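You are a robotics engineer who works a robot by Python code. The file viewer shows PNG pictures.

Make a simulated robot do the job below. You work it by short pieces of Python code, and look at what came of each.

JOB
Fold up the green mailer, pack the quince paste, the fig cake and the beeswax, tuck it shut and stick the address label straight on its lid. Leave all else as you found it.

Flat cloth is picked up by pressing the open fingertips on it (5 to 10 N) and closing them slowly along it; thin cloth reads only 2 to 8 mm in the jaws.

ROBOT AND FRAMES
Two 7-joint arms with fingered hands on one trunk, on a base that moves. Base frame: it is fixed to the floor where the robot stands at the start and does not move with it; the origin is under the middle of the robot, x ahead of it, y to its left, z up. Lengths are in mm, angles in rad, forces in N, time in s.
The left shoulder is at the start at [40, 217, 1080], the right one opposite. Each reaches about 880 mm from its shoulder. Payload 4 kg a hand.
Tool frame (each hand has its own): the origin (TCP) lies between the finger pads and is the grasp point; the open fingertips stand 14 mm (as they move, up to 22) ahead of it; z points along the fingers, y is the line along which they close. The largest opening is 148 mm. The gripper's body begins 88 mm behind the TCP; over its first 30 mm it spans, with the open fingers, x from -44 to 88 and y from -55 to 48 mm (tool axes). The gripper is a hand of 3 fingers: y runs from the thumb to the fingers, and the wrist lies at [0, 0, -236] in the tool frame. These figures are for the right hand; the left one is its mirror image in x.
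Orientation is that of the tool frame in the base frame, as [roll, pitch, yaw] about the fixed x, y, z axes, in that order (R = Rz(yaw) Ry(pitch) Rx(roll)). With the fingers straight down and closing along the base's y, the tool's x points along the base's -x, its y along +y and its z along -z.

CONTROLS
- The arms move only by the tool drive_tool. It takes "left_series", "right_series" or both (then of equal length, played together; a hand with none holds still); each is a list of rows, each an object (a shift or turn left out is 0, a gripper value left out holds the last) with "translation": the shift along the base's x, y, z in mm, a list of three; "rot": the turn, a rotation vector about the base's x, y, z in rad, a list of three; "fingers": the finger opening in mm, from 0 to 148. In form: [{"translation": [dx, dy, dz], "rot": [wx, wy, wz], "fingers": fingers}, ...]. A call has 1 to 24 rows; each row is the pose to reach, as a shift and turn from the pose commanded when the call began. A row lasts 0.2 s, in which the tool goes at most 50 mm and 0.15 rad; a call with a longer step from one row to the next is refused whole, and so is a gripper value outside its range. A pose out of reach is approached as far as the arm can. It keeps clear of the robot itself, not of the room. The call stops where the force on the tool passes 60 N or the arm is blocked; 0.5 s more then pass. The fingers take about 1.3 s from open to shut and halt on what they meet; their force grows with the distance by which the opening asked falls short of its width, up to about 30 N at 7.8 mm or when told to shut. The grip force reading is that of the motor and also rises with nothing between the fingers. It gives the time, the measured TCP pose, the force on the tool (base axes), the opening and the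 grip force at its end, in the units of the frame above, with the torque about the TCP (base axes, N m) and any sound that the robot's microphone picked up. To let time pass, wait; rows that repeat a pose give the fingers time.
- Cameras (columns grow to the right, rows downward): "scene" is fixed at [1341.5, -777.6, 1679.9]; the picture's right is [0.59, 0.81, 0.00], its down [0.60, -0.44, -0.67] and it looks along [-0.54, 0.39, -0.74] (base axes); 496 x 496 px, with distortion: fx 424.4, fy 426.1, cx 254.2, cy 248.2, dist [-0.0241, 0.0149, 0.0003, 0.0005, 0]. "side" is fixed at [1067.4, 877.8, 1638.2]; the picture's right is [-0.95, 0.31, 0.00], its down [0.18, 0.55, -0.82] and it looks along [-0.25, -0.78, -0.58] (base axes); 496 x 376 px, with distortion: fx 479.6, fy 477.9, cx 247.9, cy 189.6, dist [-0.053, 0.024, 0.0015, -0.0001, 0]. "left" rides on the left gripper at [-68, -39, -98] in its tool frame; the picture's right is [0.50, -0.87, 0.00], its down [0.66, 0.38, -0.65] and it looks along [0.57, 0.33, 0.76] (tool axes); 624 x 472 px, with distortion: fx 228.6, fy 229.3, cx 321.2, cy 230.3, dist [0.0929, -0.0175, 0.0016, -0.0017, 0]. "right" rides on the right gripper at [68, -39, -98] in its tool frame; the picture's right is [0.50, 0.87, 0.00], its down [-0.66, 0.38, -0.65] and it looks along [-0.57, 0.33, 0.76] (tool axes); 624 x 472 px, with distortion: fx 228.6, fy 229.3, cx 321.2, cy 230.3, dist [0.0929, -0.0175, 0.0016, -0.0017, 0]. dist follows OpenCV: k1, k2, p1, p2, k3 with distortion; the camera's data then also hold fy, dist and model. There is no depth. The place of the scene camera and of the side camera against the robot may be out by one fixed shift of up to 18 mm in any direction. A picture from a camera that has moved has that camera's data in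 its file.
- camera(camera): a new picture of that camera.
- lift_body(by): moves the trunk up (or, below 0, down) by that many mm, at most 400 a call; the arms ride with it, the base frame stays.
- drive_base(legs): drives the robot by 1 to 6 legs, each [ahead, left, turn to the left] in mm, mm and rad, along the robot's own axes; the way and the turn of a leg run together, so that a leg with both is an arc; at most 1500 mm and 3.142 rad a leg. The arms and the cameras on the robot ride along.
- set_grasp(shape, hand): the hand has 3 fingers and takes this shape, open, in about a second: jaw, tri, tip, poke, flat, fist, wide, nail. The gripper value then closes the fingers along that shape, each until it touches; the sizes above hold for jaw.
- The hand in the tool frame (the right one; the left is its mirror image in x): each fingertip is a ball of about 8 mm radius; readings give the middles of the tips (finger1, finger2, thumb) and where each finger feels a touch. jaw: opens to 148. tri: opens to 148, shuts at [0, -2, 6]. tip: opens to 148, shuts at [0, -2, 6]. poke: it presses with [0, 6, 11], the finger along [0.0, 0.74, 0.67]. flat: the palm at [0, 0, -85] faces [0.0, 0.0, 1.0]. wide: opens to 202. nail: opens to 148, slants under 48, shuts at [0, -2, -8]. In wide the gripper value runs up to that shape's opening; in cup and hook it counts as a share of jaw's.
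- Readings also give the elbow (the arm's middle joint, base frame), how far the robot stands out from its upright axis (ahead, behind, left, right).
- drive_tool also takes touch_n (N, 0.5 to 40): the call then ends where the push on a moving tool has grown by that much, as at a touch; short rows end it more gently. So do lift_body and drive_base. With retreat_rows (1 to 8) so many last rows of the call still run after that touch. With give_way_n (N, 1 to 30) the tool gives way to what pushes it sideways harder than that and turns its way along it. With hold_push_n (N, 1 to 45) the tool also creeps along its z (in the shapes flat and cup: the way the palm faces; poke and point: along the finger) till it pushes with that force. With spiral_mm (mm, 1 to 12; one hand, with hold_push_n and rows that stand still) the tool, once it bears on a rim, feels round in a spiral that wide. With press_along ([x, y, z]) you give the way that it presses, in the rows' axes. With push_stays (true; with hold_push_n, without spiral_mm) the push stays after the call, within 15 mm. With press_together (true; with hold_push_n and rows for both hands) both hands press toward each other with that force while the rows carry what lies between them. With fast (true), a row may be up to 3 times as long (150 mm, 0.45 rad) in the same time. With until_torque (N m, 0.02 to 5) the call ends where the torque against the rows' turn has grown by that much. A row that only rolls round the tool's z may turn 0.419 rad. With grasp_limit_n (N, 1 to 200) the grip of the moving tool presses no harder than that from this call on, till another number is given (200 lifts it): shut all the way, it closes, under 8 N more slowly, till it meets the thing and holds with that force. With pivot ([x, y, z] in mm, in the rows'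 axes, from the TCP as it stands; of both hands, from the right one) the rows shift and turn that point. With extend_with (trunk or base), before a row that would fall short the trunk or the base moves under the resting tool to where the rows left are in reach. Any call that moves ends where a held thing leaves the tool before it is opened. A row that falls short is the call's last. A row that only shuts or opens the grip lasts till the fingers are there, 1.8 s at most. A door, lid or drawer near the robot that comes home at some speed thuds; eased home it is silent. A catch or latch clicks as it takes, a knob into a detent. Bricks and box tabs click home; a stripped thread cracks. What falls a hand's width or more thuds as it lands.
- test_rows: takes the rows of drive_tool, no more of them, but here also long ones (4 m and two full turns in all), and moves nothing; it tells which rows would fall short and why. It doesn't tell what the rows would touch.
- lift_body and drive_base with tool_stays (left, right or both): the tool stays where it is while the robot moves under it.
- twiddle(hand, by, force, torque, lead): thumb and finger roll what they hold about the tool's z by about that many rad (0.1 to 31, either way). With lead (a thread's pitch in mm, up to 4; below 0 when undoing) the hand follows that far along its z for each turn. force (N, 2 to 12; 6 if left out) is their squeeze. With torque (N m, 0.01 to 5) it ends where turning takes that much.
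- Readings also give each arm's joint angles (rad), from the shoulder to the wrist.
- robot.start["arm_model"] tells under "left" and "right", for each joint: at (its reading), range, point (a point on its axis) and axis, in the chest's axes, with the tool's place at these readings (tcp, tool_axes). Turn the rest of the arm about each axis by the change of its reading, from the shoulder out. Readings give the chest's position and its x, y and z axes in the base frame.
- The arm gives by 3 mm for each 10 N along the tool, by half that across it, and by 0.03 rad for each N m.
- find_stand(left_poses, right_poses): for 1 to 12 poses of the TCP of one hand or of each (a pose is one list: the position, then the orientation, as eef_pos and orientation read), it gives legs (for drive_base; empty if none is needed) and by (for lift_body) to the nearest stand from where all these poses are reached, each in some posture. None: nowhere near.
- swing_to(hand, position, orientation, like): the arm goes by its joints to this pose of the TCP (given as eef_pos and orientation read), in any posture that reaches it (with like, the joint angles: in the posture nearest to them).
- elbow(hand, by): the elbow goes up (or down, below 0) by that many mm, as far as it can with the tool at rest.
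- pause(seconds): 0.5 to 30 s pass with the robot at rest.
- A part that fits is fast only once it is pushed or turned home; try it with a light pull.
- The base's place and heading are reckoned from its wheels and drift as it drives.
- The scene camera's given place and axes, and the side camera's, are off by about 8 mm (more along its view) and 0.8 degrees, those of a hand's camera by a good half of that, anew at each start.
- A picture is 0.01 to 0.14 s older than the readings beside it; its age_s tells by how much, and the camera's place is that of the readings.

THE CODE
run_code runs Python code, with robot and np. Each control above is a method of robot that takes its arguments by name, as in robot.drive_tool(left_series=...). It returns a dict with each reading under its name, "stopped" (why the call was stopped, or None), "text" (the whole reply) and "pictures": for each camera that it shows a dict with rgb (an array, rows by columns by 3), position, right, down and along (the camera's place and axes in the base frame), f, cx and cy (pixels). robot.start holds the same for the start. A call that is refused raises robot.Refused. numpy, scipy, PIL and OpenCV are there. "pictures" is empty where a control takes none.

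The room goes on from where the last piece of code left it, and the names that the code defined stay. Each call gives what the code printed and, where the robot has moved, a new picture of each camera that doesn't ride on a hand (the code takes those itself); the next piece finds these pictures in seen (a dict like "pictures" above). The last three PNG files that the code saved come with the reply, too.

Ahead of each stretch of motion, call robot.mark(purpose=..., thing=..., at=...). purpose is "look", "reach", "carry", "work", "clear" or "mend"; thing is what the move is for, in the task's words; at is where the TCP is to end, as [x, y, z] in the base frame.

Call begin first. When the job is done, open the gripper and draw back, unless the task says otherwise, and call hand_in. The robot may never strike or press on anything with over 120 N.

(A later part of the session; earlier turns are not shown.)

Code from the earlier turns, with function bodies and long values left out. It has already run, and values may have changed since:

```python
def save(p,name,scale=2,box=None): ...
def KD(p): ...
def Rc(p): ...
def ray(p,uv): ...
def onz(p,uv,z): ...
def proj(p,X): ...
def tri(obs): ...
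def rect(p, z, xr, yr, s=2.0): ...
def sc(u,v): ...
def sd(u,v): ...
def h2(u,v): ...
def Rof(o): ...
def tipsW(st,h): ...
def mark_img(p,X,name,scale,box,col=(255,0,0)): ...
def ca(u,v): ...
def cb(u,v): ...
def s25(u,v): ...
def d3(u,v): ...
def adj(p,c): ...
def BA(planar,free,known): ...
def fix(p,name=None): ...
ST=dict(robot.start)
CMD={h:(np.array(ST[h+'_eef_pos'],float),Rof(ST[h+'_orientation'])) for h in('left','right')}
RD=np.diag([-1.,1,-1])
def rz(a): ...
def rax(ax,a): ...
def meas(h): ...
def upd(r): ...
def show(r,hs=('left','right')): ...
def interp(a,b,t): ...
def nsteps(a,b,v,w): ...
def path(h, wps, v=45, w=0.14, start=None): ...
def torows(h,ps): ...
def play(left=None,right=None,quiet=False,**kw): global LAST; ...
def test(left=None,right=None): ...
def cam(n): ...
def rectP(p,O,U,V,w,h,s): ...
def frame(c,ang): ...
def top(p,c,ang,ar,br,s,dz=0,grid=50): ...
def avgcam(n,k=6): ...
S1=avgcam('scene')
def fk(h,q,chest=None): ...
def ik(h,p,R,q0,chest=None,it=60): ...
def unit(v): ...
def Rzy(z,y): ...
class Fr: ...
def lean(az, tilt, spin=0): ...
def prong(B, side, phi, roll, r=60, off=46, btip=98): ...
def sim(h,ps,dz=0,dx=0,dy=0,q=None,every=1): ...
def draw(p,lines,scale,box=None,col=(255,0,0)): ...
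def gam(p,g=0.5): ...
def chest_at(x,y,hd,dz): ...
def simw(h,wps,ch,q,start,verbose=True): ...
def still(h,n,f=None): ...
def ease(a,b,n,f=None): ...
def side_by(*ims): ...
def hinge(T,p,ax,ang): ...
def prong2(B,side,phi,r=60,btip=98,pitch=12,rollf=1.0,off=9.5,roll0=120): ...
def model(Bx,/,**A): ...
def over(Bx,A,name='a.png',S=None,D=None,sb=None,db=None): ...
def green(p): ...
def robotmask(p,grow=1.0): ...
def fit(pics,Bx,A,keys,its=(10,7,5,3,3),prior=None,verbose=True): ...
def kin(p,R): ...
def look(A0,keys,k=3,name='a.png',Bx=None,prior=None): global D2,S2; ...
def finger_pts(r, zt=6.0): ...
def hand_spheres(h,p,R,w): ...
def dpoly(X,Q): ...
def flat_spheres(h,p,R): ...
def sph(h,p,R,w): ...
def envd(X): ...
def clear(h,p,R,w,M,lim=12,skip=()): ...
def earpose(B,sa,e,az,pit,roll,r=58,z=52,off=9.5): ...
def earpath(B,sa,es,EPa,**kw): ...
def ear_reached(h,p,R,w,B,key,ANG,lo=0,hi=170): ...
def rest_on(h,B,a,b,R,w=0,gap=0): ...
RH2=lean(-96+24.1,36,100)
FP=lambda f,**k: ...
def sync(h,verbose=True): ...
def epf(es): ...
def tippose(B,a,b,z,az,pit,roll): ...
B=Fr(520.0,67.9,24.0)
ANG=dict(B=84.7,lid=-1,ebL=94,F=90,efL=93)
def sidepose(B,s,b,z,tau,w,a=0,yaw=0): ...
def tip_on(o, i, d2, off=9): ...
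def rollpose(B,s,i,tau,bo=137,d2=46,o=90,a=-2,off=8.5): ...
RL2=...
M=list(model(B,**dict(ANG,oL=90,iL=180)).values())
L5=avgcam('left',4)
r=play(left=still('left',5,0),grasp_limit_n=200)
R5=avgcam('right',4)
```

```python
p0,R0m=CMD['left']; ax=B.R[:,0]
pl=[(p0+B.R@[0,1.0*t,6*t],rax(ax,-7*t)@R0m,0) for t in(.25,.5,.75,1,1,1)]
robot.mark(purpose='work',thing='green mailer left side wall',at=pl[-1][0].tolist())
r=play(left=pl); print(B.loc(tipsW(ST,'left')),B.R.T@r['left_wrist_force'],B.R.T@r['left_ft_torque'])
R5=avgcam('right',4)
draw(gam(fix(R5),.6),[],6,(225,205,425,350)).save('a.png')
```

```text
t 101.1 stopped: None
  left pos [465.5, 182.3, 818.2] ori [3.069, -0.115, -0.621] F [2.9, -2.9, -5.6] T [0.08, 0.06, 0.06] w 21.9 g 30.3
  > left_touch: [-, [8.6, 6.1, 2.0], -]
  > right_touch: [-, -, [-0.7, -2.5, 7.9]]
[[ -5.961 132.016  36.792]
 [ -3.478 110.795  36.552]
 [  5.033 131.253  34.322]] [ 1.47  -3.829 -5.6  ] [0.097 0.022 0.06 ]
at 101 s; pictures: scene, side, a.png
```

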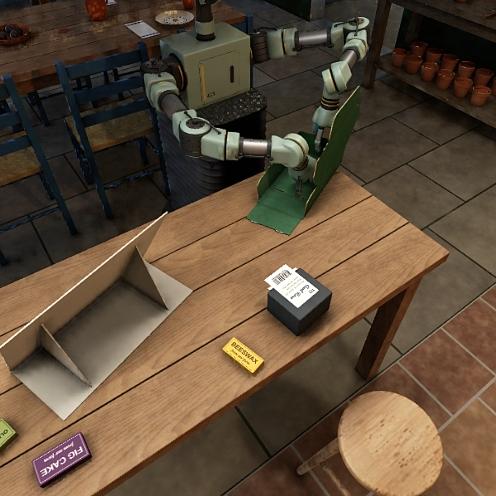

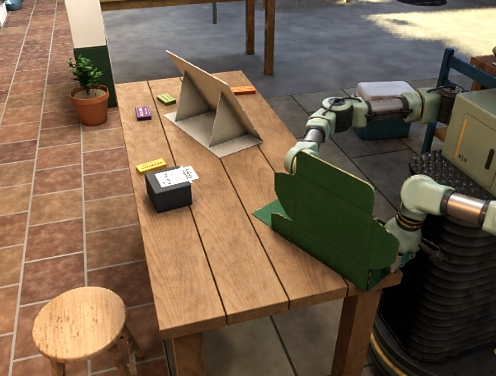

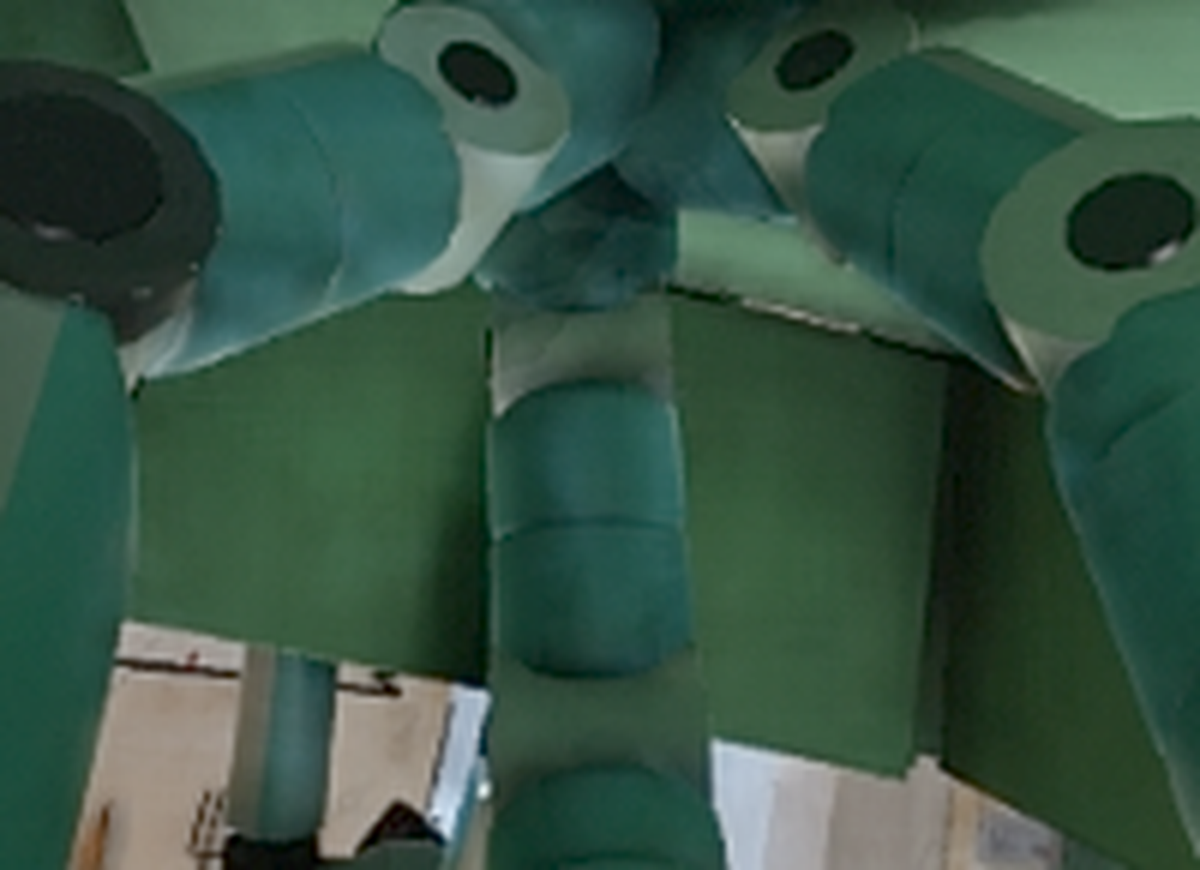

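```python
print([l for l in LAST['text'].split('\n') if not l.startswith(('left_','right_'))])
p1,R1=CMD['left']
pl=ease((p1,R1),(p0+B.R@[0,-1.5,0],R0m),4,0); pl+=[pl[-1]]
robot.mark(purpose='work',thing='green mailer left side wall',at=pl[-1][0].tolist())
r=play(left=pl); print(B.loc(tipsW(ST,'left')),B.R.T@r['left_wrist_force'],B.R.T@r['left_ft_torque'])
print([l for l in LAST['text'].split('\n') if not l.startswith(('left_','right_'))])
R5=avgcam('right',4)
draw(gam(fix(R5),.6),[],6,(225,205,425,350)).save('a.png')
```

```text
['time_s: 101.1', "left joints allow a turn about the tool's z of: [4.538, -1.396]", 'trunk travel left (down, up): [-188.0, 317.0]', 'robot x, y, heading: [-2.9, 1.4, -0.003]', 'stands out: [649.0, 276.0, 522.0, 350.0]', 'chest position: [4.4, 1.4, 1017.4]', 'chest axes: [[1.0, 0.0, -0.0035], [0.0, 1.0, -0.0009], [0.0035, 0.0009, 1.0]]']
t 102.3 stopped: None
  left pos [466.3, 181.4, 818.6] ori [3.125, -0.016, -0.616] F [-3.7, 6.5, 8.2] T [0.01, -0.04, 0.12] w 20.0 g 30.4
  > left_touch: [-, [8.3, 4.9, 1.5], [1.2, -6.1, 1.6]]
  > right_touch: [-, -, [0.6, -2.2, 8.5]]
[[ -5.641 130.777  37.8  ]
 [ -3.928 111.165  35.625]
 [  4.711 130.459  34.143]] [-0.736  7.443  8.2  ] [-0.007 -0.041  0.12 ]
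['time_s: 102.3', "left joints allow a turn about the tool's z of: [4.538, -1.396]", 'trunk travel left (down, up): [-188.0, 317.0]', 'robot x, y, heading: [-3.0, 1.5, -0.003]', 'stands out: [648.0, 276.0, 497.0, 349.0]', 'chest position: [1.2, 1.5, 1019.0]', 'chest axes: [[1.0, 0.0005, -0.0014], [-0.0005, 1.0, -0.0015], [0.0014, 0.0015, 1.0]]']
at 102 s; pictures: scene, side, a.png
```

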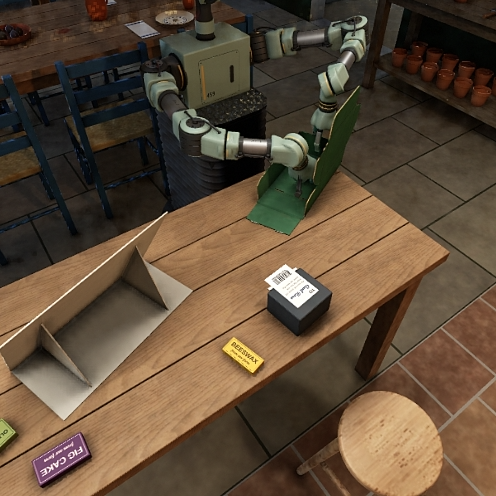

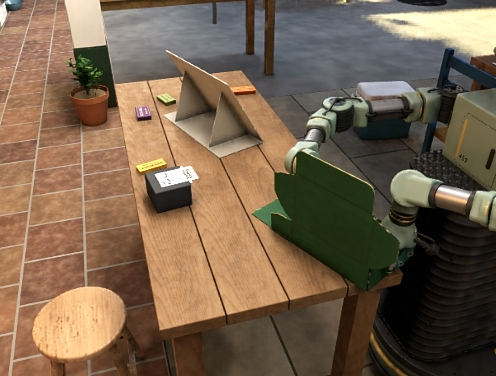

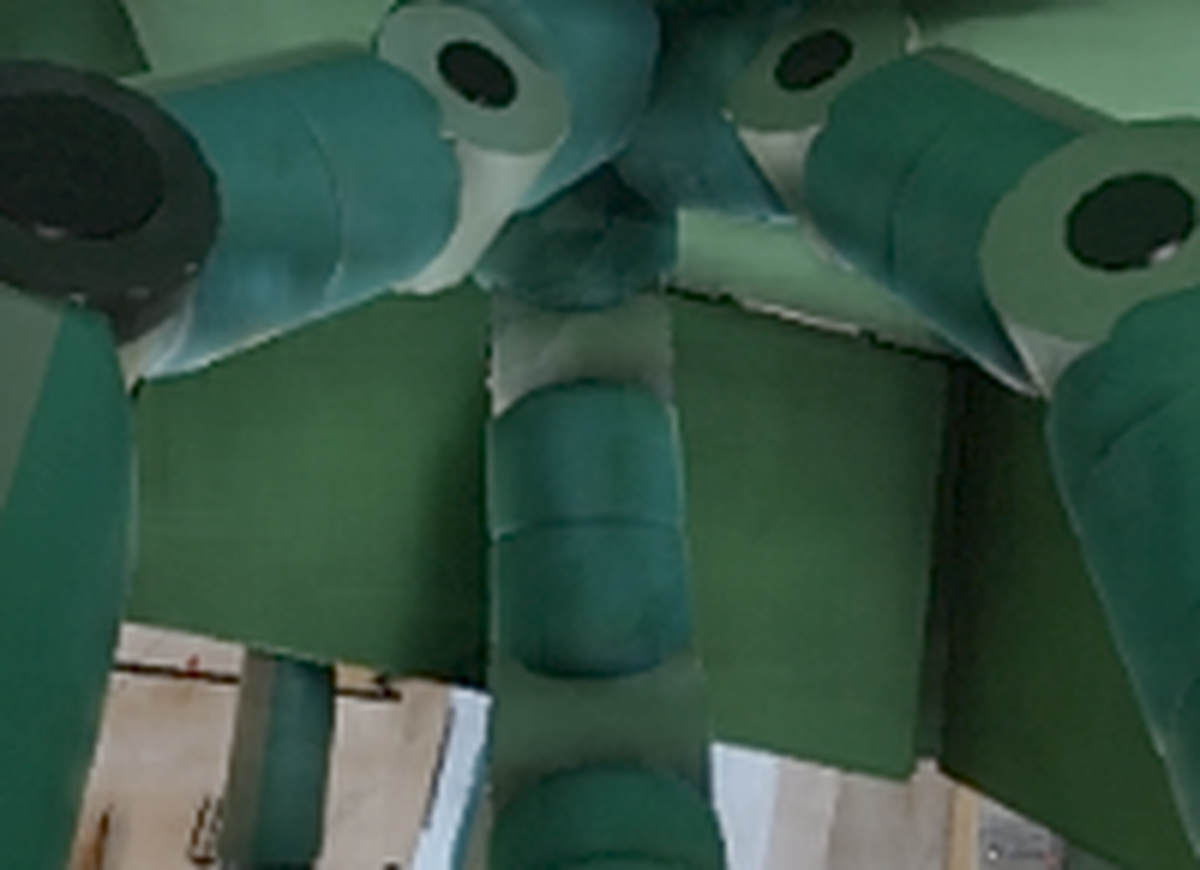

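```python
def extra(): print([l for l in LAST['text'].split('\n') if not l.startswith(('left','right','time_s','trunk','robot x','stands','chest'))])
p1,R1=CMD['left']
pl=ease((p1,R1),(p1+B.R@[0,4,0.5],rax(ax,6)@R1),4,0); pl+=[pl[-1]]
robot.mark(purpose='work',thing='green mailer left side wall',at=pl[-1][0].tolist())
r=play(left=pl); print(B.loc(tipsW(ST,'left')),B.R.T@r['left_wrist_force'],B.R.T@r['left_ft_torque']); extra()
R5=avgcam('right',6); L5=avgcam('left',3)
draw(gam(fix(R5),.6),[],6,(225,205,425,350)).save('a.png')
draw(gam(fix(L5),.6),[],3,(80,130,600,430)).save('c.png')
```

```text
t 103.4 stopped: None
  left pos [467.1, 182.3, 818.4] ori [-3.105, 0.067, -0.62] F [-0.9, -4.0, 4.8] T [-0.17, -0.05, 0.13] w 19.8 g 29.6
  > left_touch: [-, [8.0, 5.8, 1.5], -]
  > right_touch: [-, -, [0.0, -3.5, 8.5]]
[[ -4.52  131.175  38.103]
 [ -2.901 111.862  34.015]
 [  5.844 131.161  34.467]] [-2.449 -3.288  4.8  ] [-0.176  0.023  0.13 ]
[]
at 103 s; pictures: scene, side, a.png, c.png
```

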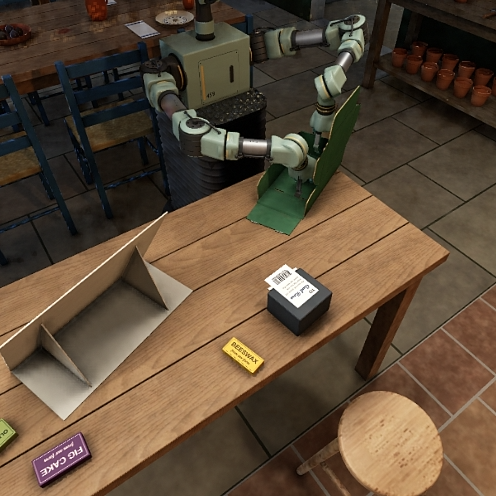

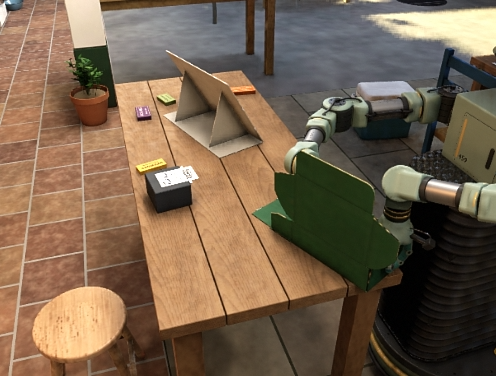

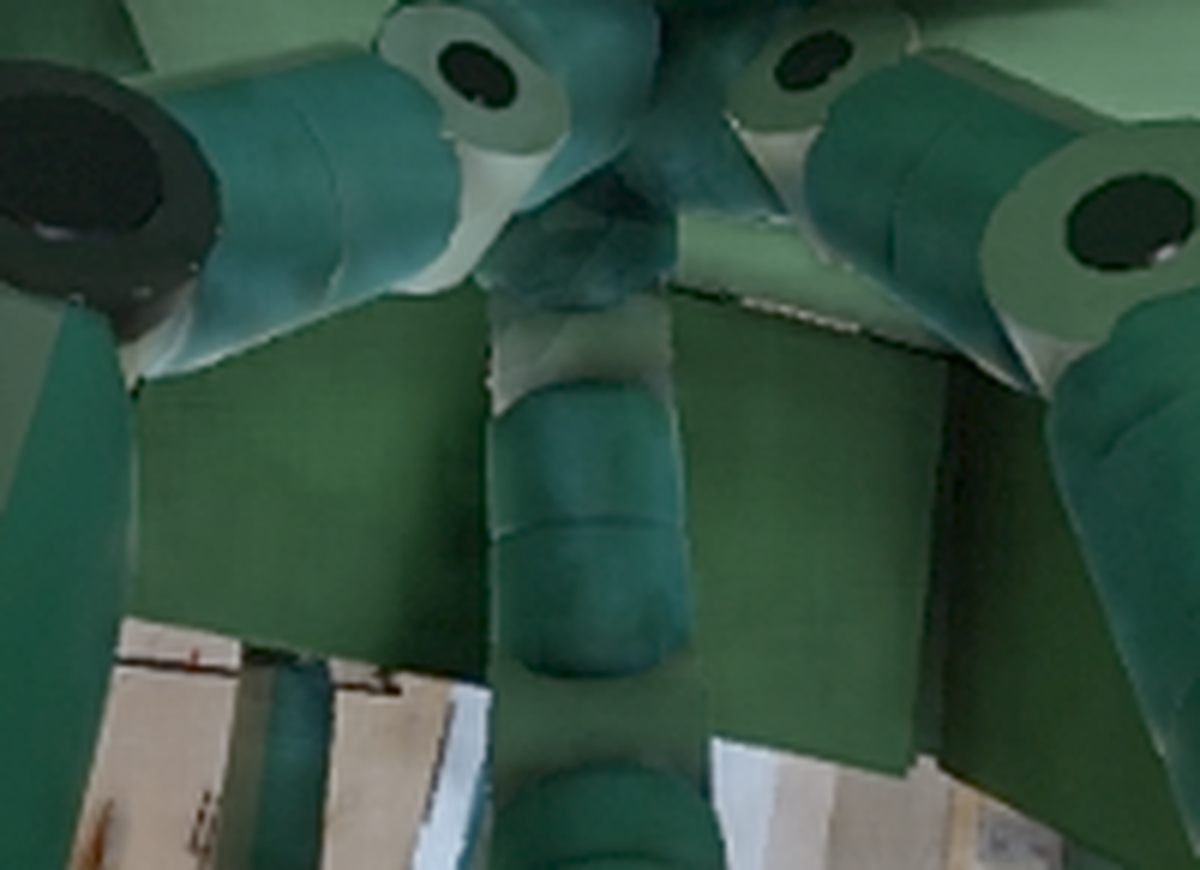

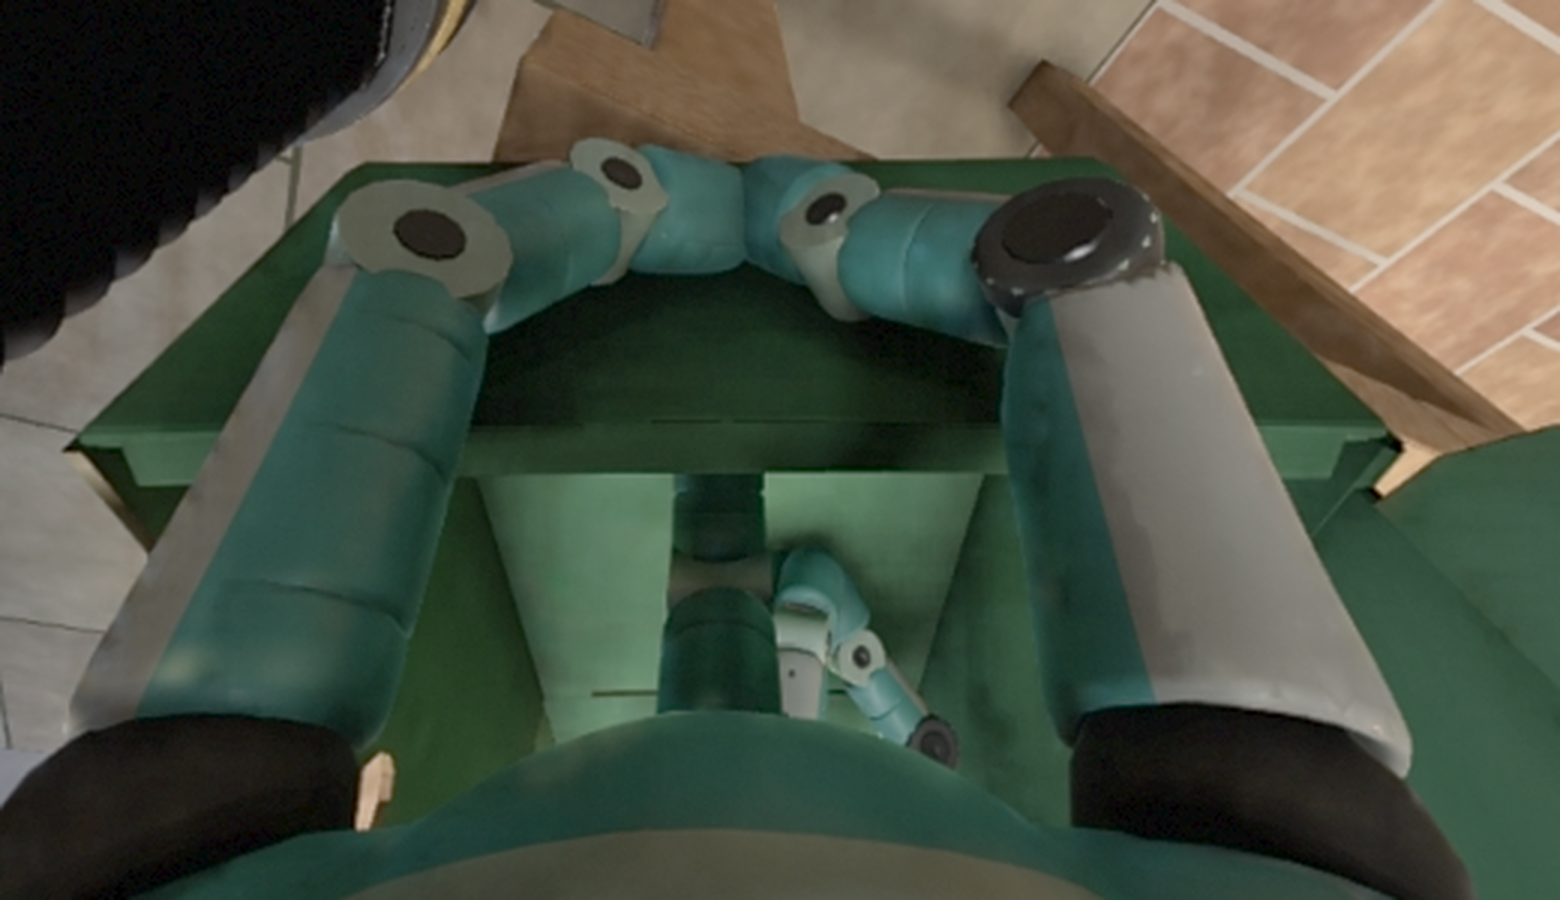

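```python
pm,Rm=meas('left')
pt=np.r_[CMD['left'][0][:2],pm[2]]+B.R@[0,-1.5,0]
pl=[(*interp(CMD['left'],(pt,R0m),t),w) for t,w in((.4,16),(.8,24),(1,32),(1,40),(1,40))]
robot.mark(purpose='clear',thing='green mailer left side wall',at=pt.tolist())
r=play(left=pl); print(B.loc(tipsW(ST,'left')),B.R.T@r['left_wrist_force']); extra()
R5=avgcam('right',6); L5=avgcam('left',3)
draw(gam(fix(R5),.6),[],6,(225,205,425,350)).save('a.png')
draw(gam(fix(L5),.6),[],3,(80,130,600,430)).save('c.png')
```

```text
t 104.9 stopped: None
  left pos [467.1, 182.6, 818.1] ori [3.131, -0.018, -0.624] F [-0.1, 0.7, -0.1] T [0.02, -0.01, 0.0] w 38.8 g 0.0
  > right_touch: [-, -, [0.4, -2.2, 8.5]]
  > heard: click, click
[[-26.008 140.116  30.212]
 [ -0.882  97.837  31.793]
 [ 21.709 140.277  30.605]] [ 0.193  0.68  -0.1  ]
['heard: click, click']
at 105 s; pictures: scene, side, a.png, c.png
```

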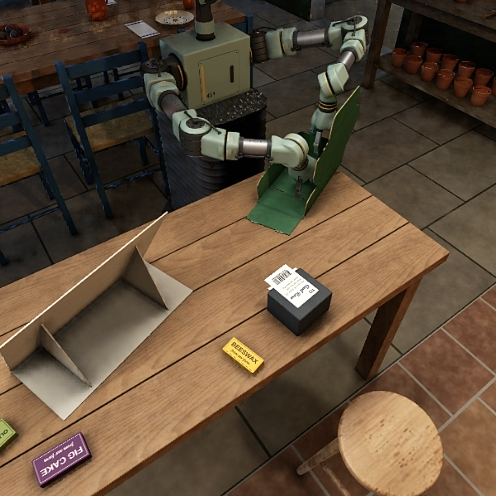

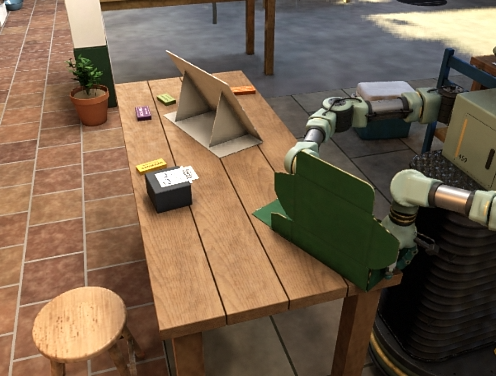

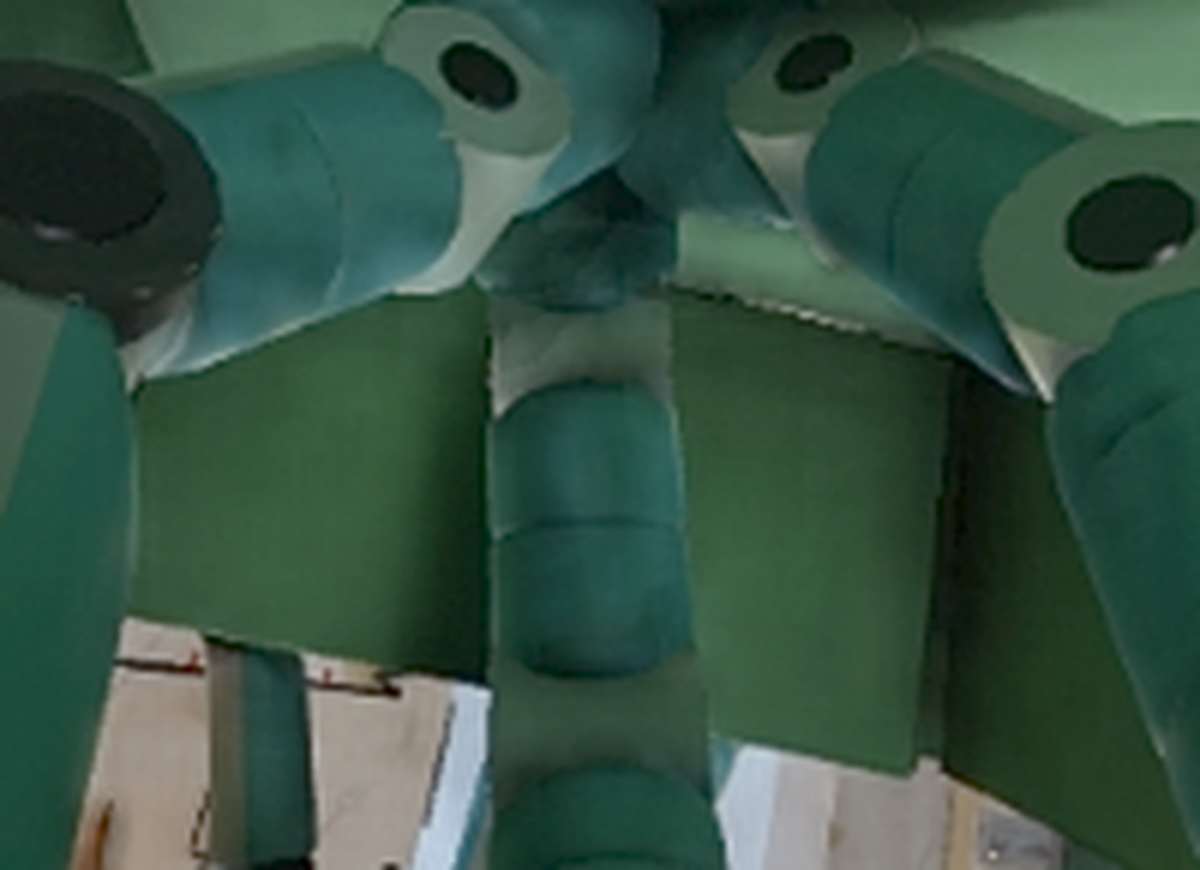

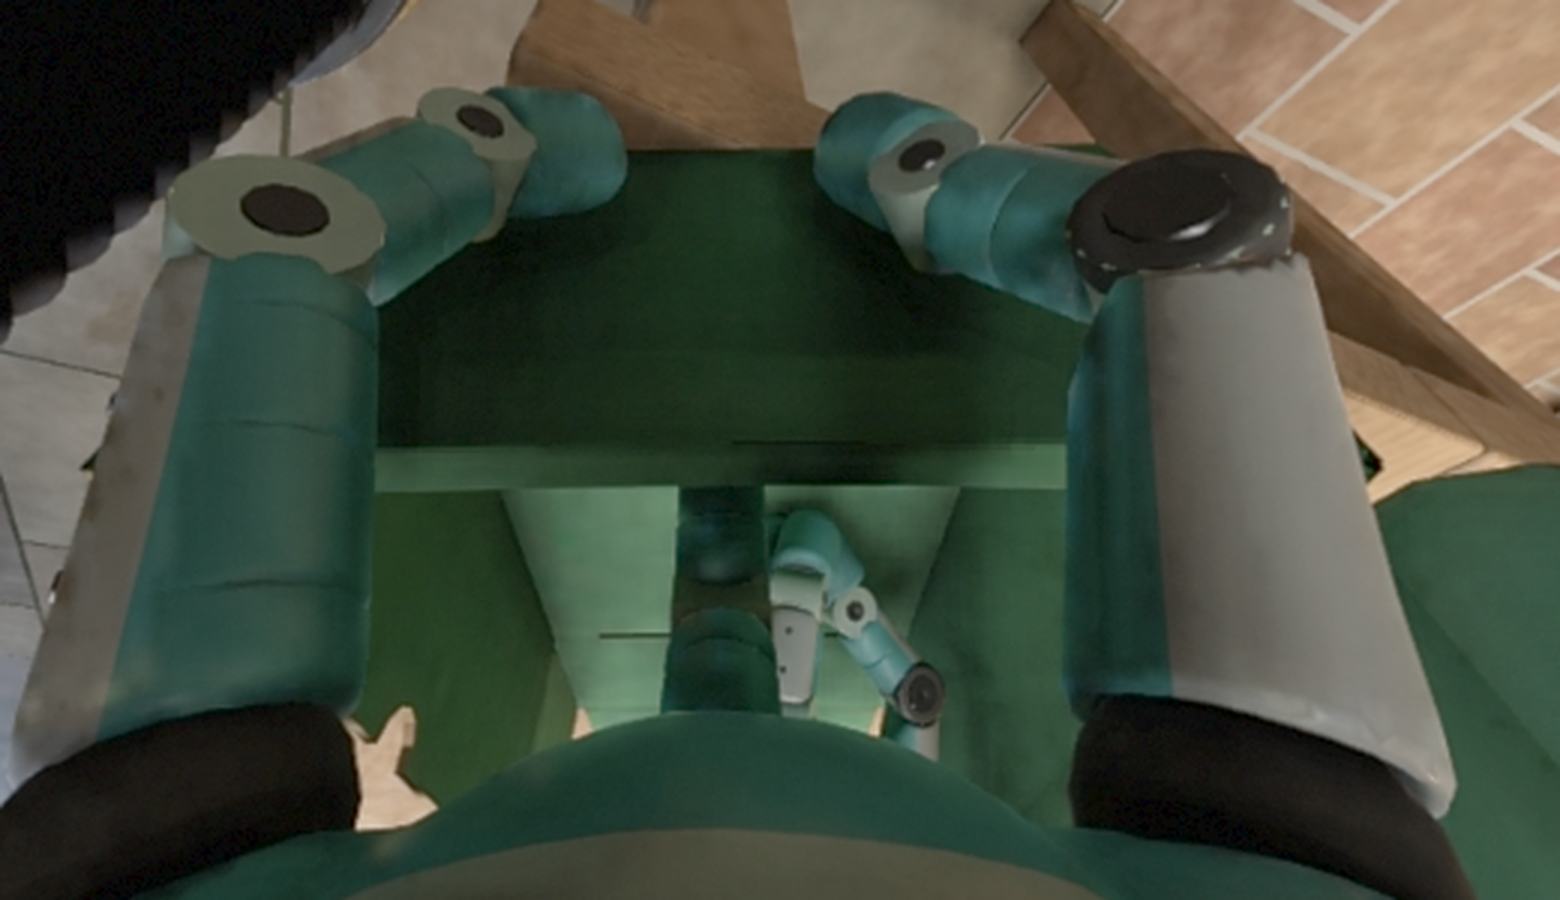

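```python
ANG=dict(B=86,lid=-1,ebL=90,F=90,efL=90,oL=90,iL=180)
Bf,A=look(ANG,['x','y','ang','B','lid','F'])
ANG.update(B=A['B'],lid=A['lid'])
Sm=np.diag([1.,-1,1]); Sx=np.diag([-1.,1,1])
def mir(Bx,P_):
    p,R=P_[:2]; return (Bx.c+Bx.R@Sm@Bx.loc(p),Bx.R@Sm@Bx.R.T@R@Sx)+tuple(P_[2:])
B2=Fr(474,-85,-25)
EPb=np.array([(-14,78,22,60),(0,79,24,60),(40,86,30,64),(90,96,36,70),(135,103,36,70)],float)
EPf=np.array([(-14,86,34,72),(0,86,34,72),(40,84,35,72),(90,80,36,72),(136,76,36,72)],float)
def rears(Bx):
    eb=[mir(Bx,P_) for P_ in earpath(Bx,1,np.r_[-14,np.arange(-3,131,11),135,135],EPb,z=54)]
    ef=[mir(Bx,P_) for P_ in earpath(Bx,-1,np.r_[-28,np.arange(-17,131,11),135,135],EPf,z=54)]
    return eb,ef
eb,ef=rears(B2); M=model(B2,**ANG)
print([(ear_reached('right',p,R,'flat',B2,'ebR',ANG),clear('right',p,R,'flat',M,skip=('ebR',))) for p,R,_ in eb[::2]])
print([(ear_reached('right',p,R,'flat',B2,'efR',ANG),clear('right',p,R,'flat',model(B2,**ANG,ebR=94),skip=('efR',))) for p,R,_ in ef[::2]])
def rside(Bx):
    return [sidepose(Bx,-1,*tip_on(o,i,46,off),tau,w,a=a) for o,i,tau,w,a,off in[(-6,0,80,100,-18,16),(2,5,78,100,-18,14),(10,10,73,100,-18,12),(20,15,68,100,-18,11),(30,15,62,100,-18,10),(40,15,56,110,-16,9),(50,15,50,125,-12,9),(60,15,45,140,-8,9),(70,15,40,148,-4,9),(80,15,36,148,-4,9),(90,15,32,148,-4,9),(90,30,30,148,-4,9)]]
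sp=rside(B2)
print([clear('right',*P_,model(B2,**ANG,ebR=94,efR=94),skip=('oR','iR'),lim=20) for P_ in sp])
wr=[(B.p(18,-105,115),RH2),(B2.p(130,-300,110),eb[0][1])]+[P_[:2] for P_ in eb[::4]]+[P_[:2] for P_ in ef[::4]]+[(B2.p(-120,-290,20),interp(ef[-1],sp[0],.5)[1])]+[P_[:2] for P_ in sp[::3]]+[rollpose(B2,-1,180,1,134)[:2]]
ch=(np.array(ST['chest position'])+[5,0,-4],np.eye(3))
simw('right',wr,ch,ST['right_joint angles'],meas('right'));
```

```text
n 417 med 0.29 {'x': '518.6±0.4', 'y': '65.8±0.6', 'ang': '24.4±0.1', 'B': '84.0±0.8', 'lid': '1.1±1.0', 'F': '91.7±1.1'}
[(None, {}), ((np.float64(12.0), 'f2'), {}), ((np.float64(34.0), 'f2'), {}), ((np.float64(54.0), 'f2'), {}), ((np.float64(74.0), 'f2'), {}), ((np.float64(95.0), 'f2'), {}), ((np.float64(115.0), 'f2'), {}), ((np.float64(131.0), 'f2'), {})]
[(None, {}), (None, {}), ((np.float64(16.0), 'f1'), {}), ((np.float64(37.0), 'f2'), {}), ((np.float64(59.0), 'f2'), {}), ((np.float64(81.0), 'f2'), {}), ((np.float64(103.0), 'f2'), {}), ((np.float64(125.0), 'f2'), {}), ((np.float64(134.0), 'f2'), {'ebR:th': 9})]
[{}, {}, {}, {'table:th': 19}, {'table:th': 18}, {'table:th': 14}, {'table:th': 17}, {}, {}, {}, {}, {}]
[579. -21. 897.] [ 1.71  0.35 -1.62  1.06 -1.37  1.67  0.  ] 0.0 elbow [ 393. -311. 1066.]
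[ 465. -412.  892.] [ 1.32  1.37 -1.37  1.27 -0.94  1.72 -1.06] 0.1 elbow [ 143. -566.  997.]
[ 505. -310.  831.] [ 1.21  1.24 -1.39  1.45 -0.8   1.3  -0.89] 0.0 elbow [ 183. -550.  970.]
[ 462. -294.  833.] [ 1.24  1.4  -1.43  1.8  -0.88  0.99 -0.5 ] 0.0 elbow [ 130. -570.  992.]
[ 440. -255.  833.] [ 1.33  1.46 -1.49  2.11 -1.23  0.71  0.22] 0.0 elbow [ 113. -574. 1001.]
[ 452. -215.  834.] [ 1.39  1.37 -1.54  2.25 -1.75  0.63  0.94] 0.0 elbow [ 145. -566.  999.]
[ 304. -214.  832.] [ 1.29  1.68 -1.56  2.48 -1.24  0.63  0.26] 4.1 elbow [  34. -581. 1019.]
[ 338. -243.  833.] [ 1.32  1.65 -1.54  2.35 -1.16  0.74  0.12] 0.0 elbow [  45. -581. 1016.]
[ 384. -240.  833.] [ 1.34  1.51 -1.51  2.2  -1.17  0.84  0.09] 0.0 elbow [  96. -577. 1006.]
[ 415. -207.  833.] [ 1.37  1.35 -1.5   2.12 -1.22  0.87  0.15] 0.0 elbow [ 151. -564.  997.]
[ 418. -175.  833.] [ 1.38  1.27 -1.51  2.13 -1.27  0.86  0.22] 0.0 elbow [ 180. -554.  993.]
[ 243. -297.  802.] [ 1.11  1.89 -1.77  2.22 -0.53  0.95 -0.59] 0.1 elbow [ -36. -570. 1048.]
[ 343. -323.  696.] [ 1.1   1.45 -2.1   1.72  0.09  1.12 -0.9 ] 0.1 elbow [  98. -574.  971.]
[ 341. -328.  778.] [ 1.29  1.72 -1.88  2.01 -0.43  0.83 -0.08] 0.0 elbow [  17. -580. 1014.]
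[ 354. -313.  835.] [ 1.22  1.72 -1.38  2.2  -1.16  0.92  0.87] 0.0 elbow [  22. -580. 1030.]
[ 380. -278.  869.] [ 1.31  1.48 -1.12  2.26 -1.62  1.35  1.33] 0.0 elbow [ 106. -575. 1013.]
[ 419. -199.  821.] [ 1.57  0.82 -1.43  2.11 -2.19  2.06  1.57] 0.1 elbow [ 315. -460. 1020.]
at 105 s; pictures: a.png
```

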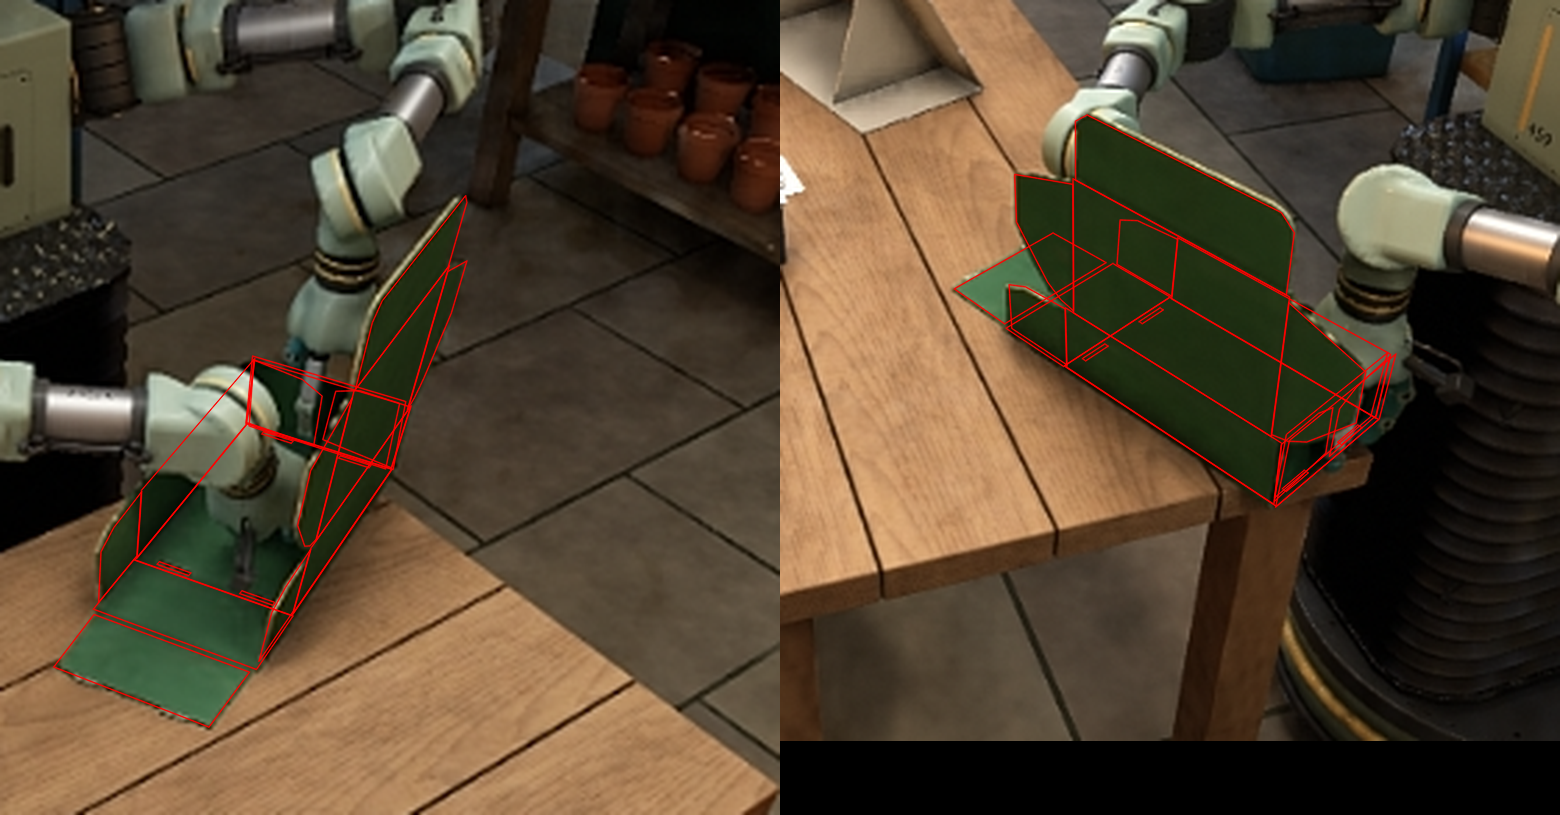

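```python
print('chair legs',onz(fix(S1),[(75,234),(108,218),(168,208),(30,255)],0).round())
B=Fr(519.3,66.5,24.3); B2=Fr(474,-108,-25)
eb,ef=rears(B2)
sync('left'); sync('right')
pg=B.p(-2,124.5,58); Rg=B.R@rz(120)@RD
pl=path('left',[(pg,Rg,26,8)]); 
pm,Rm=meas('right')
preR=(B2.p(135,-290,105),eb[0][1])
pr=path('right',[(pm+[0,0,12],Rm,0),(pm-Rm[:,2]*60+[0,0,45],Rm,0),(B.p(10,-230,140),interp((pm,Rm),preR,.3)[1],0),(*preR,0)])
M=model(B,**ANG); print([c for c in[clear('right',p,R,0,M) for p,R,_ in pr] if c])
for t in np.linspace(0,1,6):
    Bt=Fr(*(B.c[:2]*(1-t)+B2.c[:2]*t),B.ang*(1-t)+B2.ang*t); print(clear('right',*preR,0,model(Bt,**ANG),lim=40),end=' ')
pl+= [(pg,Rg,0)]*(len(pr)-len(pl))
r=test(left=pl,right=pr)
```

```text
chair legs [[-557. -587.   -0.]
 [-568. -386.    0.]
 [-436.  -67.    0.]
 [-550. -837.    0.]]
left commanded minus measured [-0.1  0.6 -0.2]
right commanded minus measured [ -2.   -2.7 -15.4]
[{'base:f1': 9, 'base:th': 11, 'B:th': 9, 'table:f1': 11}]
{} {} {} {} {} {} every row is in reach
left fingertips at the last pose, as now bent (base frame): [[438.0, 182.0, 834.0], [478.0, 153.0, 834.0], [482.0, 202.0, 834.0]]
right fingertips at the last pose, as now bent (base frame): [[468.0, -424.0, 884.0], [473.0, -418.0, 891.0], [479.0, -425.0, 888.0]]
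at 105 s; pictures: scene, side
```

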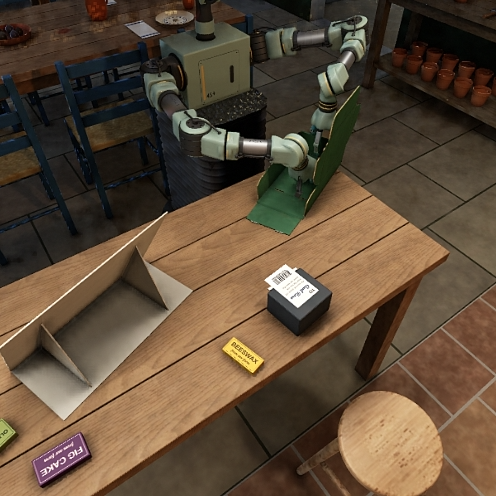

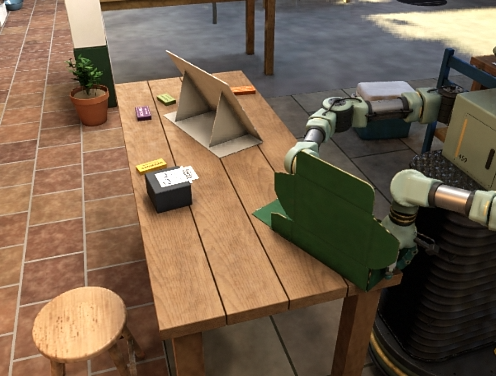

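```python
robot.mark(purpose='reach',thing='green mailer',at=pg.tolist())
r=play(left=pl,right=pr,grasp_limit_n=16); print(B.loc(tipsW(ST,'left'))); extra()
ok=8<r['left_width']<26 and r['left_grip_force']>8
print(ok)
if ok:
    p1=B2.p(*B.loc(pg))+[0,0,1]; R1=B2.R@B.R.T@Rg
    pl=ease((pg+[0,0,1],Rg),(p1,R1),14,0)
    robot.mark(purpose='carry',thing='green mailer',at=p1.tolist())
    r=play(left=pl); extra()
    SB=(150,30,400,290); DB=(190,80,450,330)
    Bf,A=look(ANG,['x','y','ang','B','F','rx','ry','dz'],Bx=B2)
```

```text
t 109.3 stopped: None
  left pos [467.4, 177.2, 840.7] ori [3.141, 0.004, -0.625] F [-0.2, 0.4, -0.4] T [-0.06, -0.03, 0.05] w 18.7 g 16.2
  right pos [478.0, -432.4, 886.5] ori [-2.273, 0.93, -0.819] F [-0.5, 0.4, 0.2] T [0.0, 0.03, 0.03] w 0.0 g 16.3
  > left_touch: [[-1.8, 2.0, -0.8], [7.9, 5.9, 4.5], [2.6, -7.4, 2.9]]
[[ -5.567 127.893  60.027]
 [ -3.17  107.263  54.956]
 [  8.438 128.005  55.493]]
[]
True
t 112.6 stopped: None
  left pos [523.5, 4.5, 841.5] ori [-3.141, 0.006, -1.481] F [-0.6, -0.6, -0.2] T [-0.01, -0.02, 0.08] w 18.2 g 16.3
  > left_touch: [[-0.6, 1.0, 0.2], [8.3, 6.9, 4.0], [3.1, -6.5, 2.7]]
[]
n 544 med 0.27 {'x': '469.8±0.5', 'y': '-115.5±0.8', 'ang': '-24.2±0.2', 'B': '84.7±0.6', 'F': '88.3±0.7', 'rx': '-1.1±0.3', 'ry': '-1.0±0.5', 'dz': '3.5±0.7'}
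at 113 s; pictures: scene, side, a.png
```

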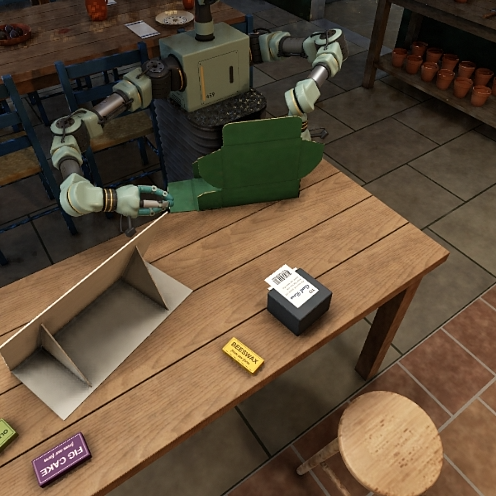

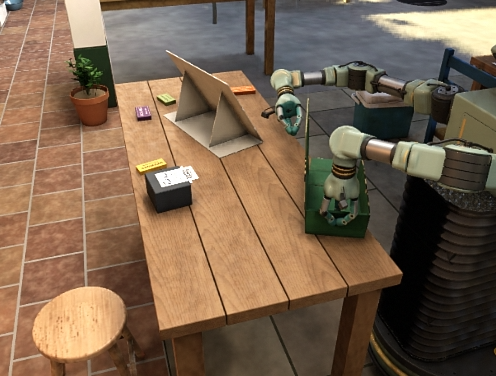

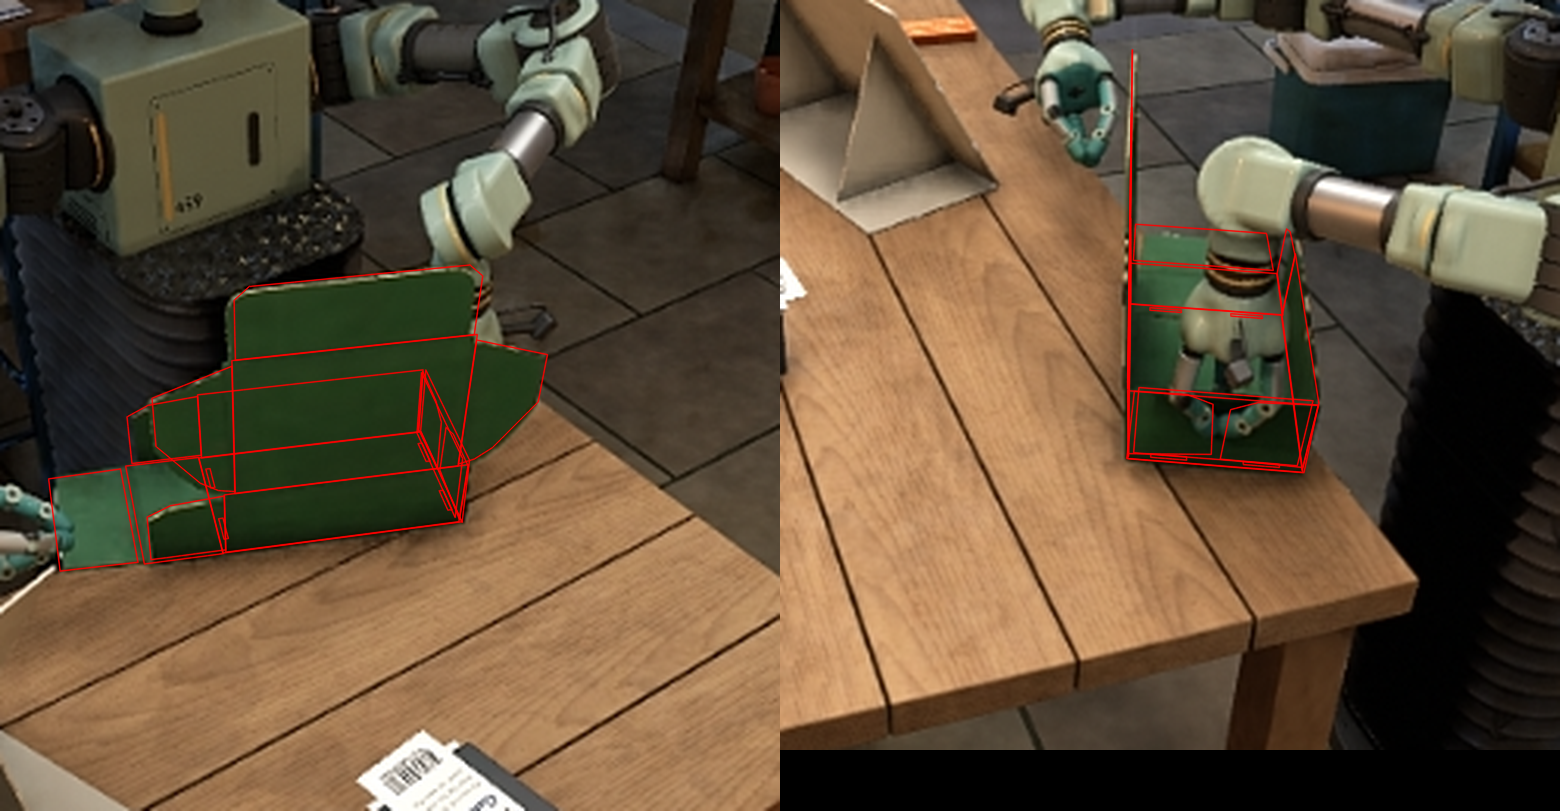

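```python
B=Fr(470.5,-113.5,-24.3); ANG.update(B=85,F=89.5,lid=0)
RHl=mir(B,(B.c,lean(-96+B.ang,36,100-24.1+B.ang)))[1]
ph=rest_on('left',B,18,25,RHl,gap=6)
p0,R0m=CMD['left']
pl=[(p0,R0m,36)]+path('left',[(p0+[0,0,22],R0m,36),(p0+[0,0,52],R0m,20),(B.p(14,70,108),interp((p0,R0m),(ph,RHl),.55)[1],0,22),(ph+[0,0,45],RHl,0,22),(ph,RHl,0,16)])
M=model(B,**ANG); print([c for c in[clear('left',p,R,w,M,skip=('table',)) for p,R,w in pl[3:]] if c])
r=test(left=pl)
if 'would fall short' not in r['text']:
    robot.mark(purpose='reach',thing='green mailer',at=ph.tolist())
    r=play(left=pl,grasp_limit_n=200); extra()
    r=play(left=still('left',6,0),hold_push_n=24,press_along=[0,0,-1],push_stays=True); print(B.loc(meas('left')[0]))
    r=robot.set_grasp(shape='flat',hand='right'); upd(r); print(r['right_fingertips'])
    Bf,A=look(ANG,['x','y','ang','B','F'])
    R5=cam('right'); L5=cam('left'); M=list(model(B,**ANG).values())
    side_by(draw(gam(fix(L5),.7),M,1.25),draw(gam(fix(R5),.7),M,1.25)).save('c.png')
```

```text
[{'oL:cam': 11}, {'ebL:cam': 11, 'oL:cam': 8, 'iL:palm': 12}, {'base:f1': 6, 'base:f2': 12, 'base:th': 8, 'efL:palm': 11, 'ebL:cam': 11, 'oL:palm': 3, 'oL:cam': 8, 'iL:palm': -1}]
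every row is in reach
left fingertips at the last pose, as now bent (base frame): [[498.0, -93.0, 801.0], [487.0, -109.0, 809.0], [506.0, -102.0, 802.0]]
t 116.4 stopped: None
  left pos [496.2, -98.8, 804.6] ori [3.044, -0.611, -1.721] F [0.0, -1.5, 1.8] T [0.23, -0.15, -0.04] w 0.0 g 29.8
[]
t 117.8 stopped: None
  left pos [497.5, -97.9, 798.5] ori [3.068, -0.586, -1.728] F [-0.9, 1.3, 23.3] T [1.28, -0.68, 0.11] w 0.0 g 30.2
[18.188 25.329 16.8  ]
[[8.7, 13.5, 13.6], [-14.8, 7.9, 13.8], [-0.1, 28.9, -7.1]]
n 494 med 0.49 {'x': '469.0±0.5', 'y': '-110.5±0.5', 'ang': '-25.6±0.2', 'B': '86.2±0.2', 'F': '87.1±1.0'}
at 119 s; pictures: scene, side, a.png, c.png
```

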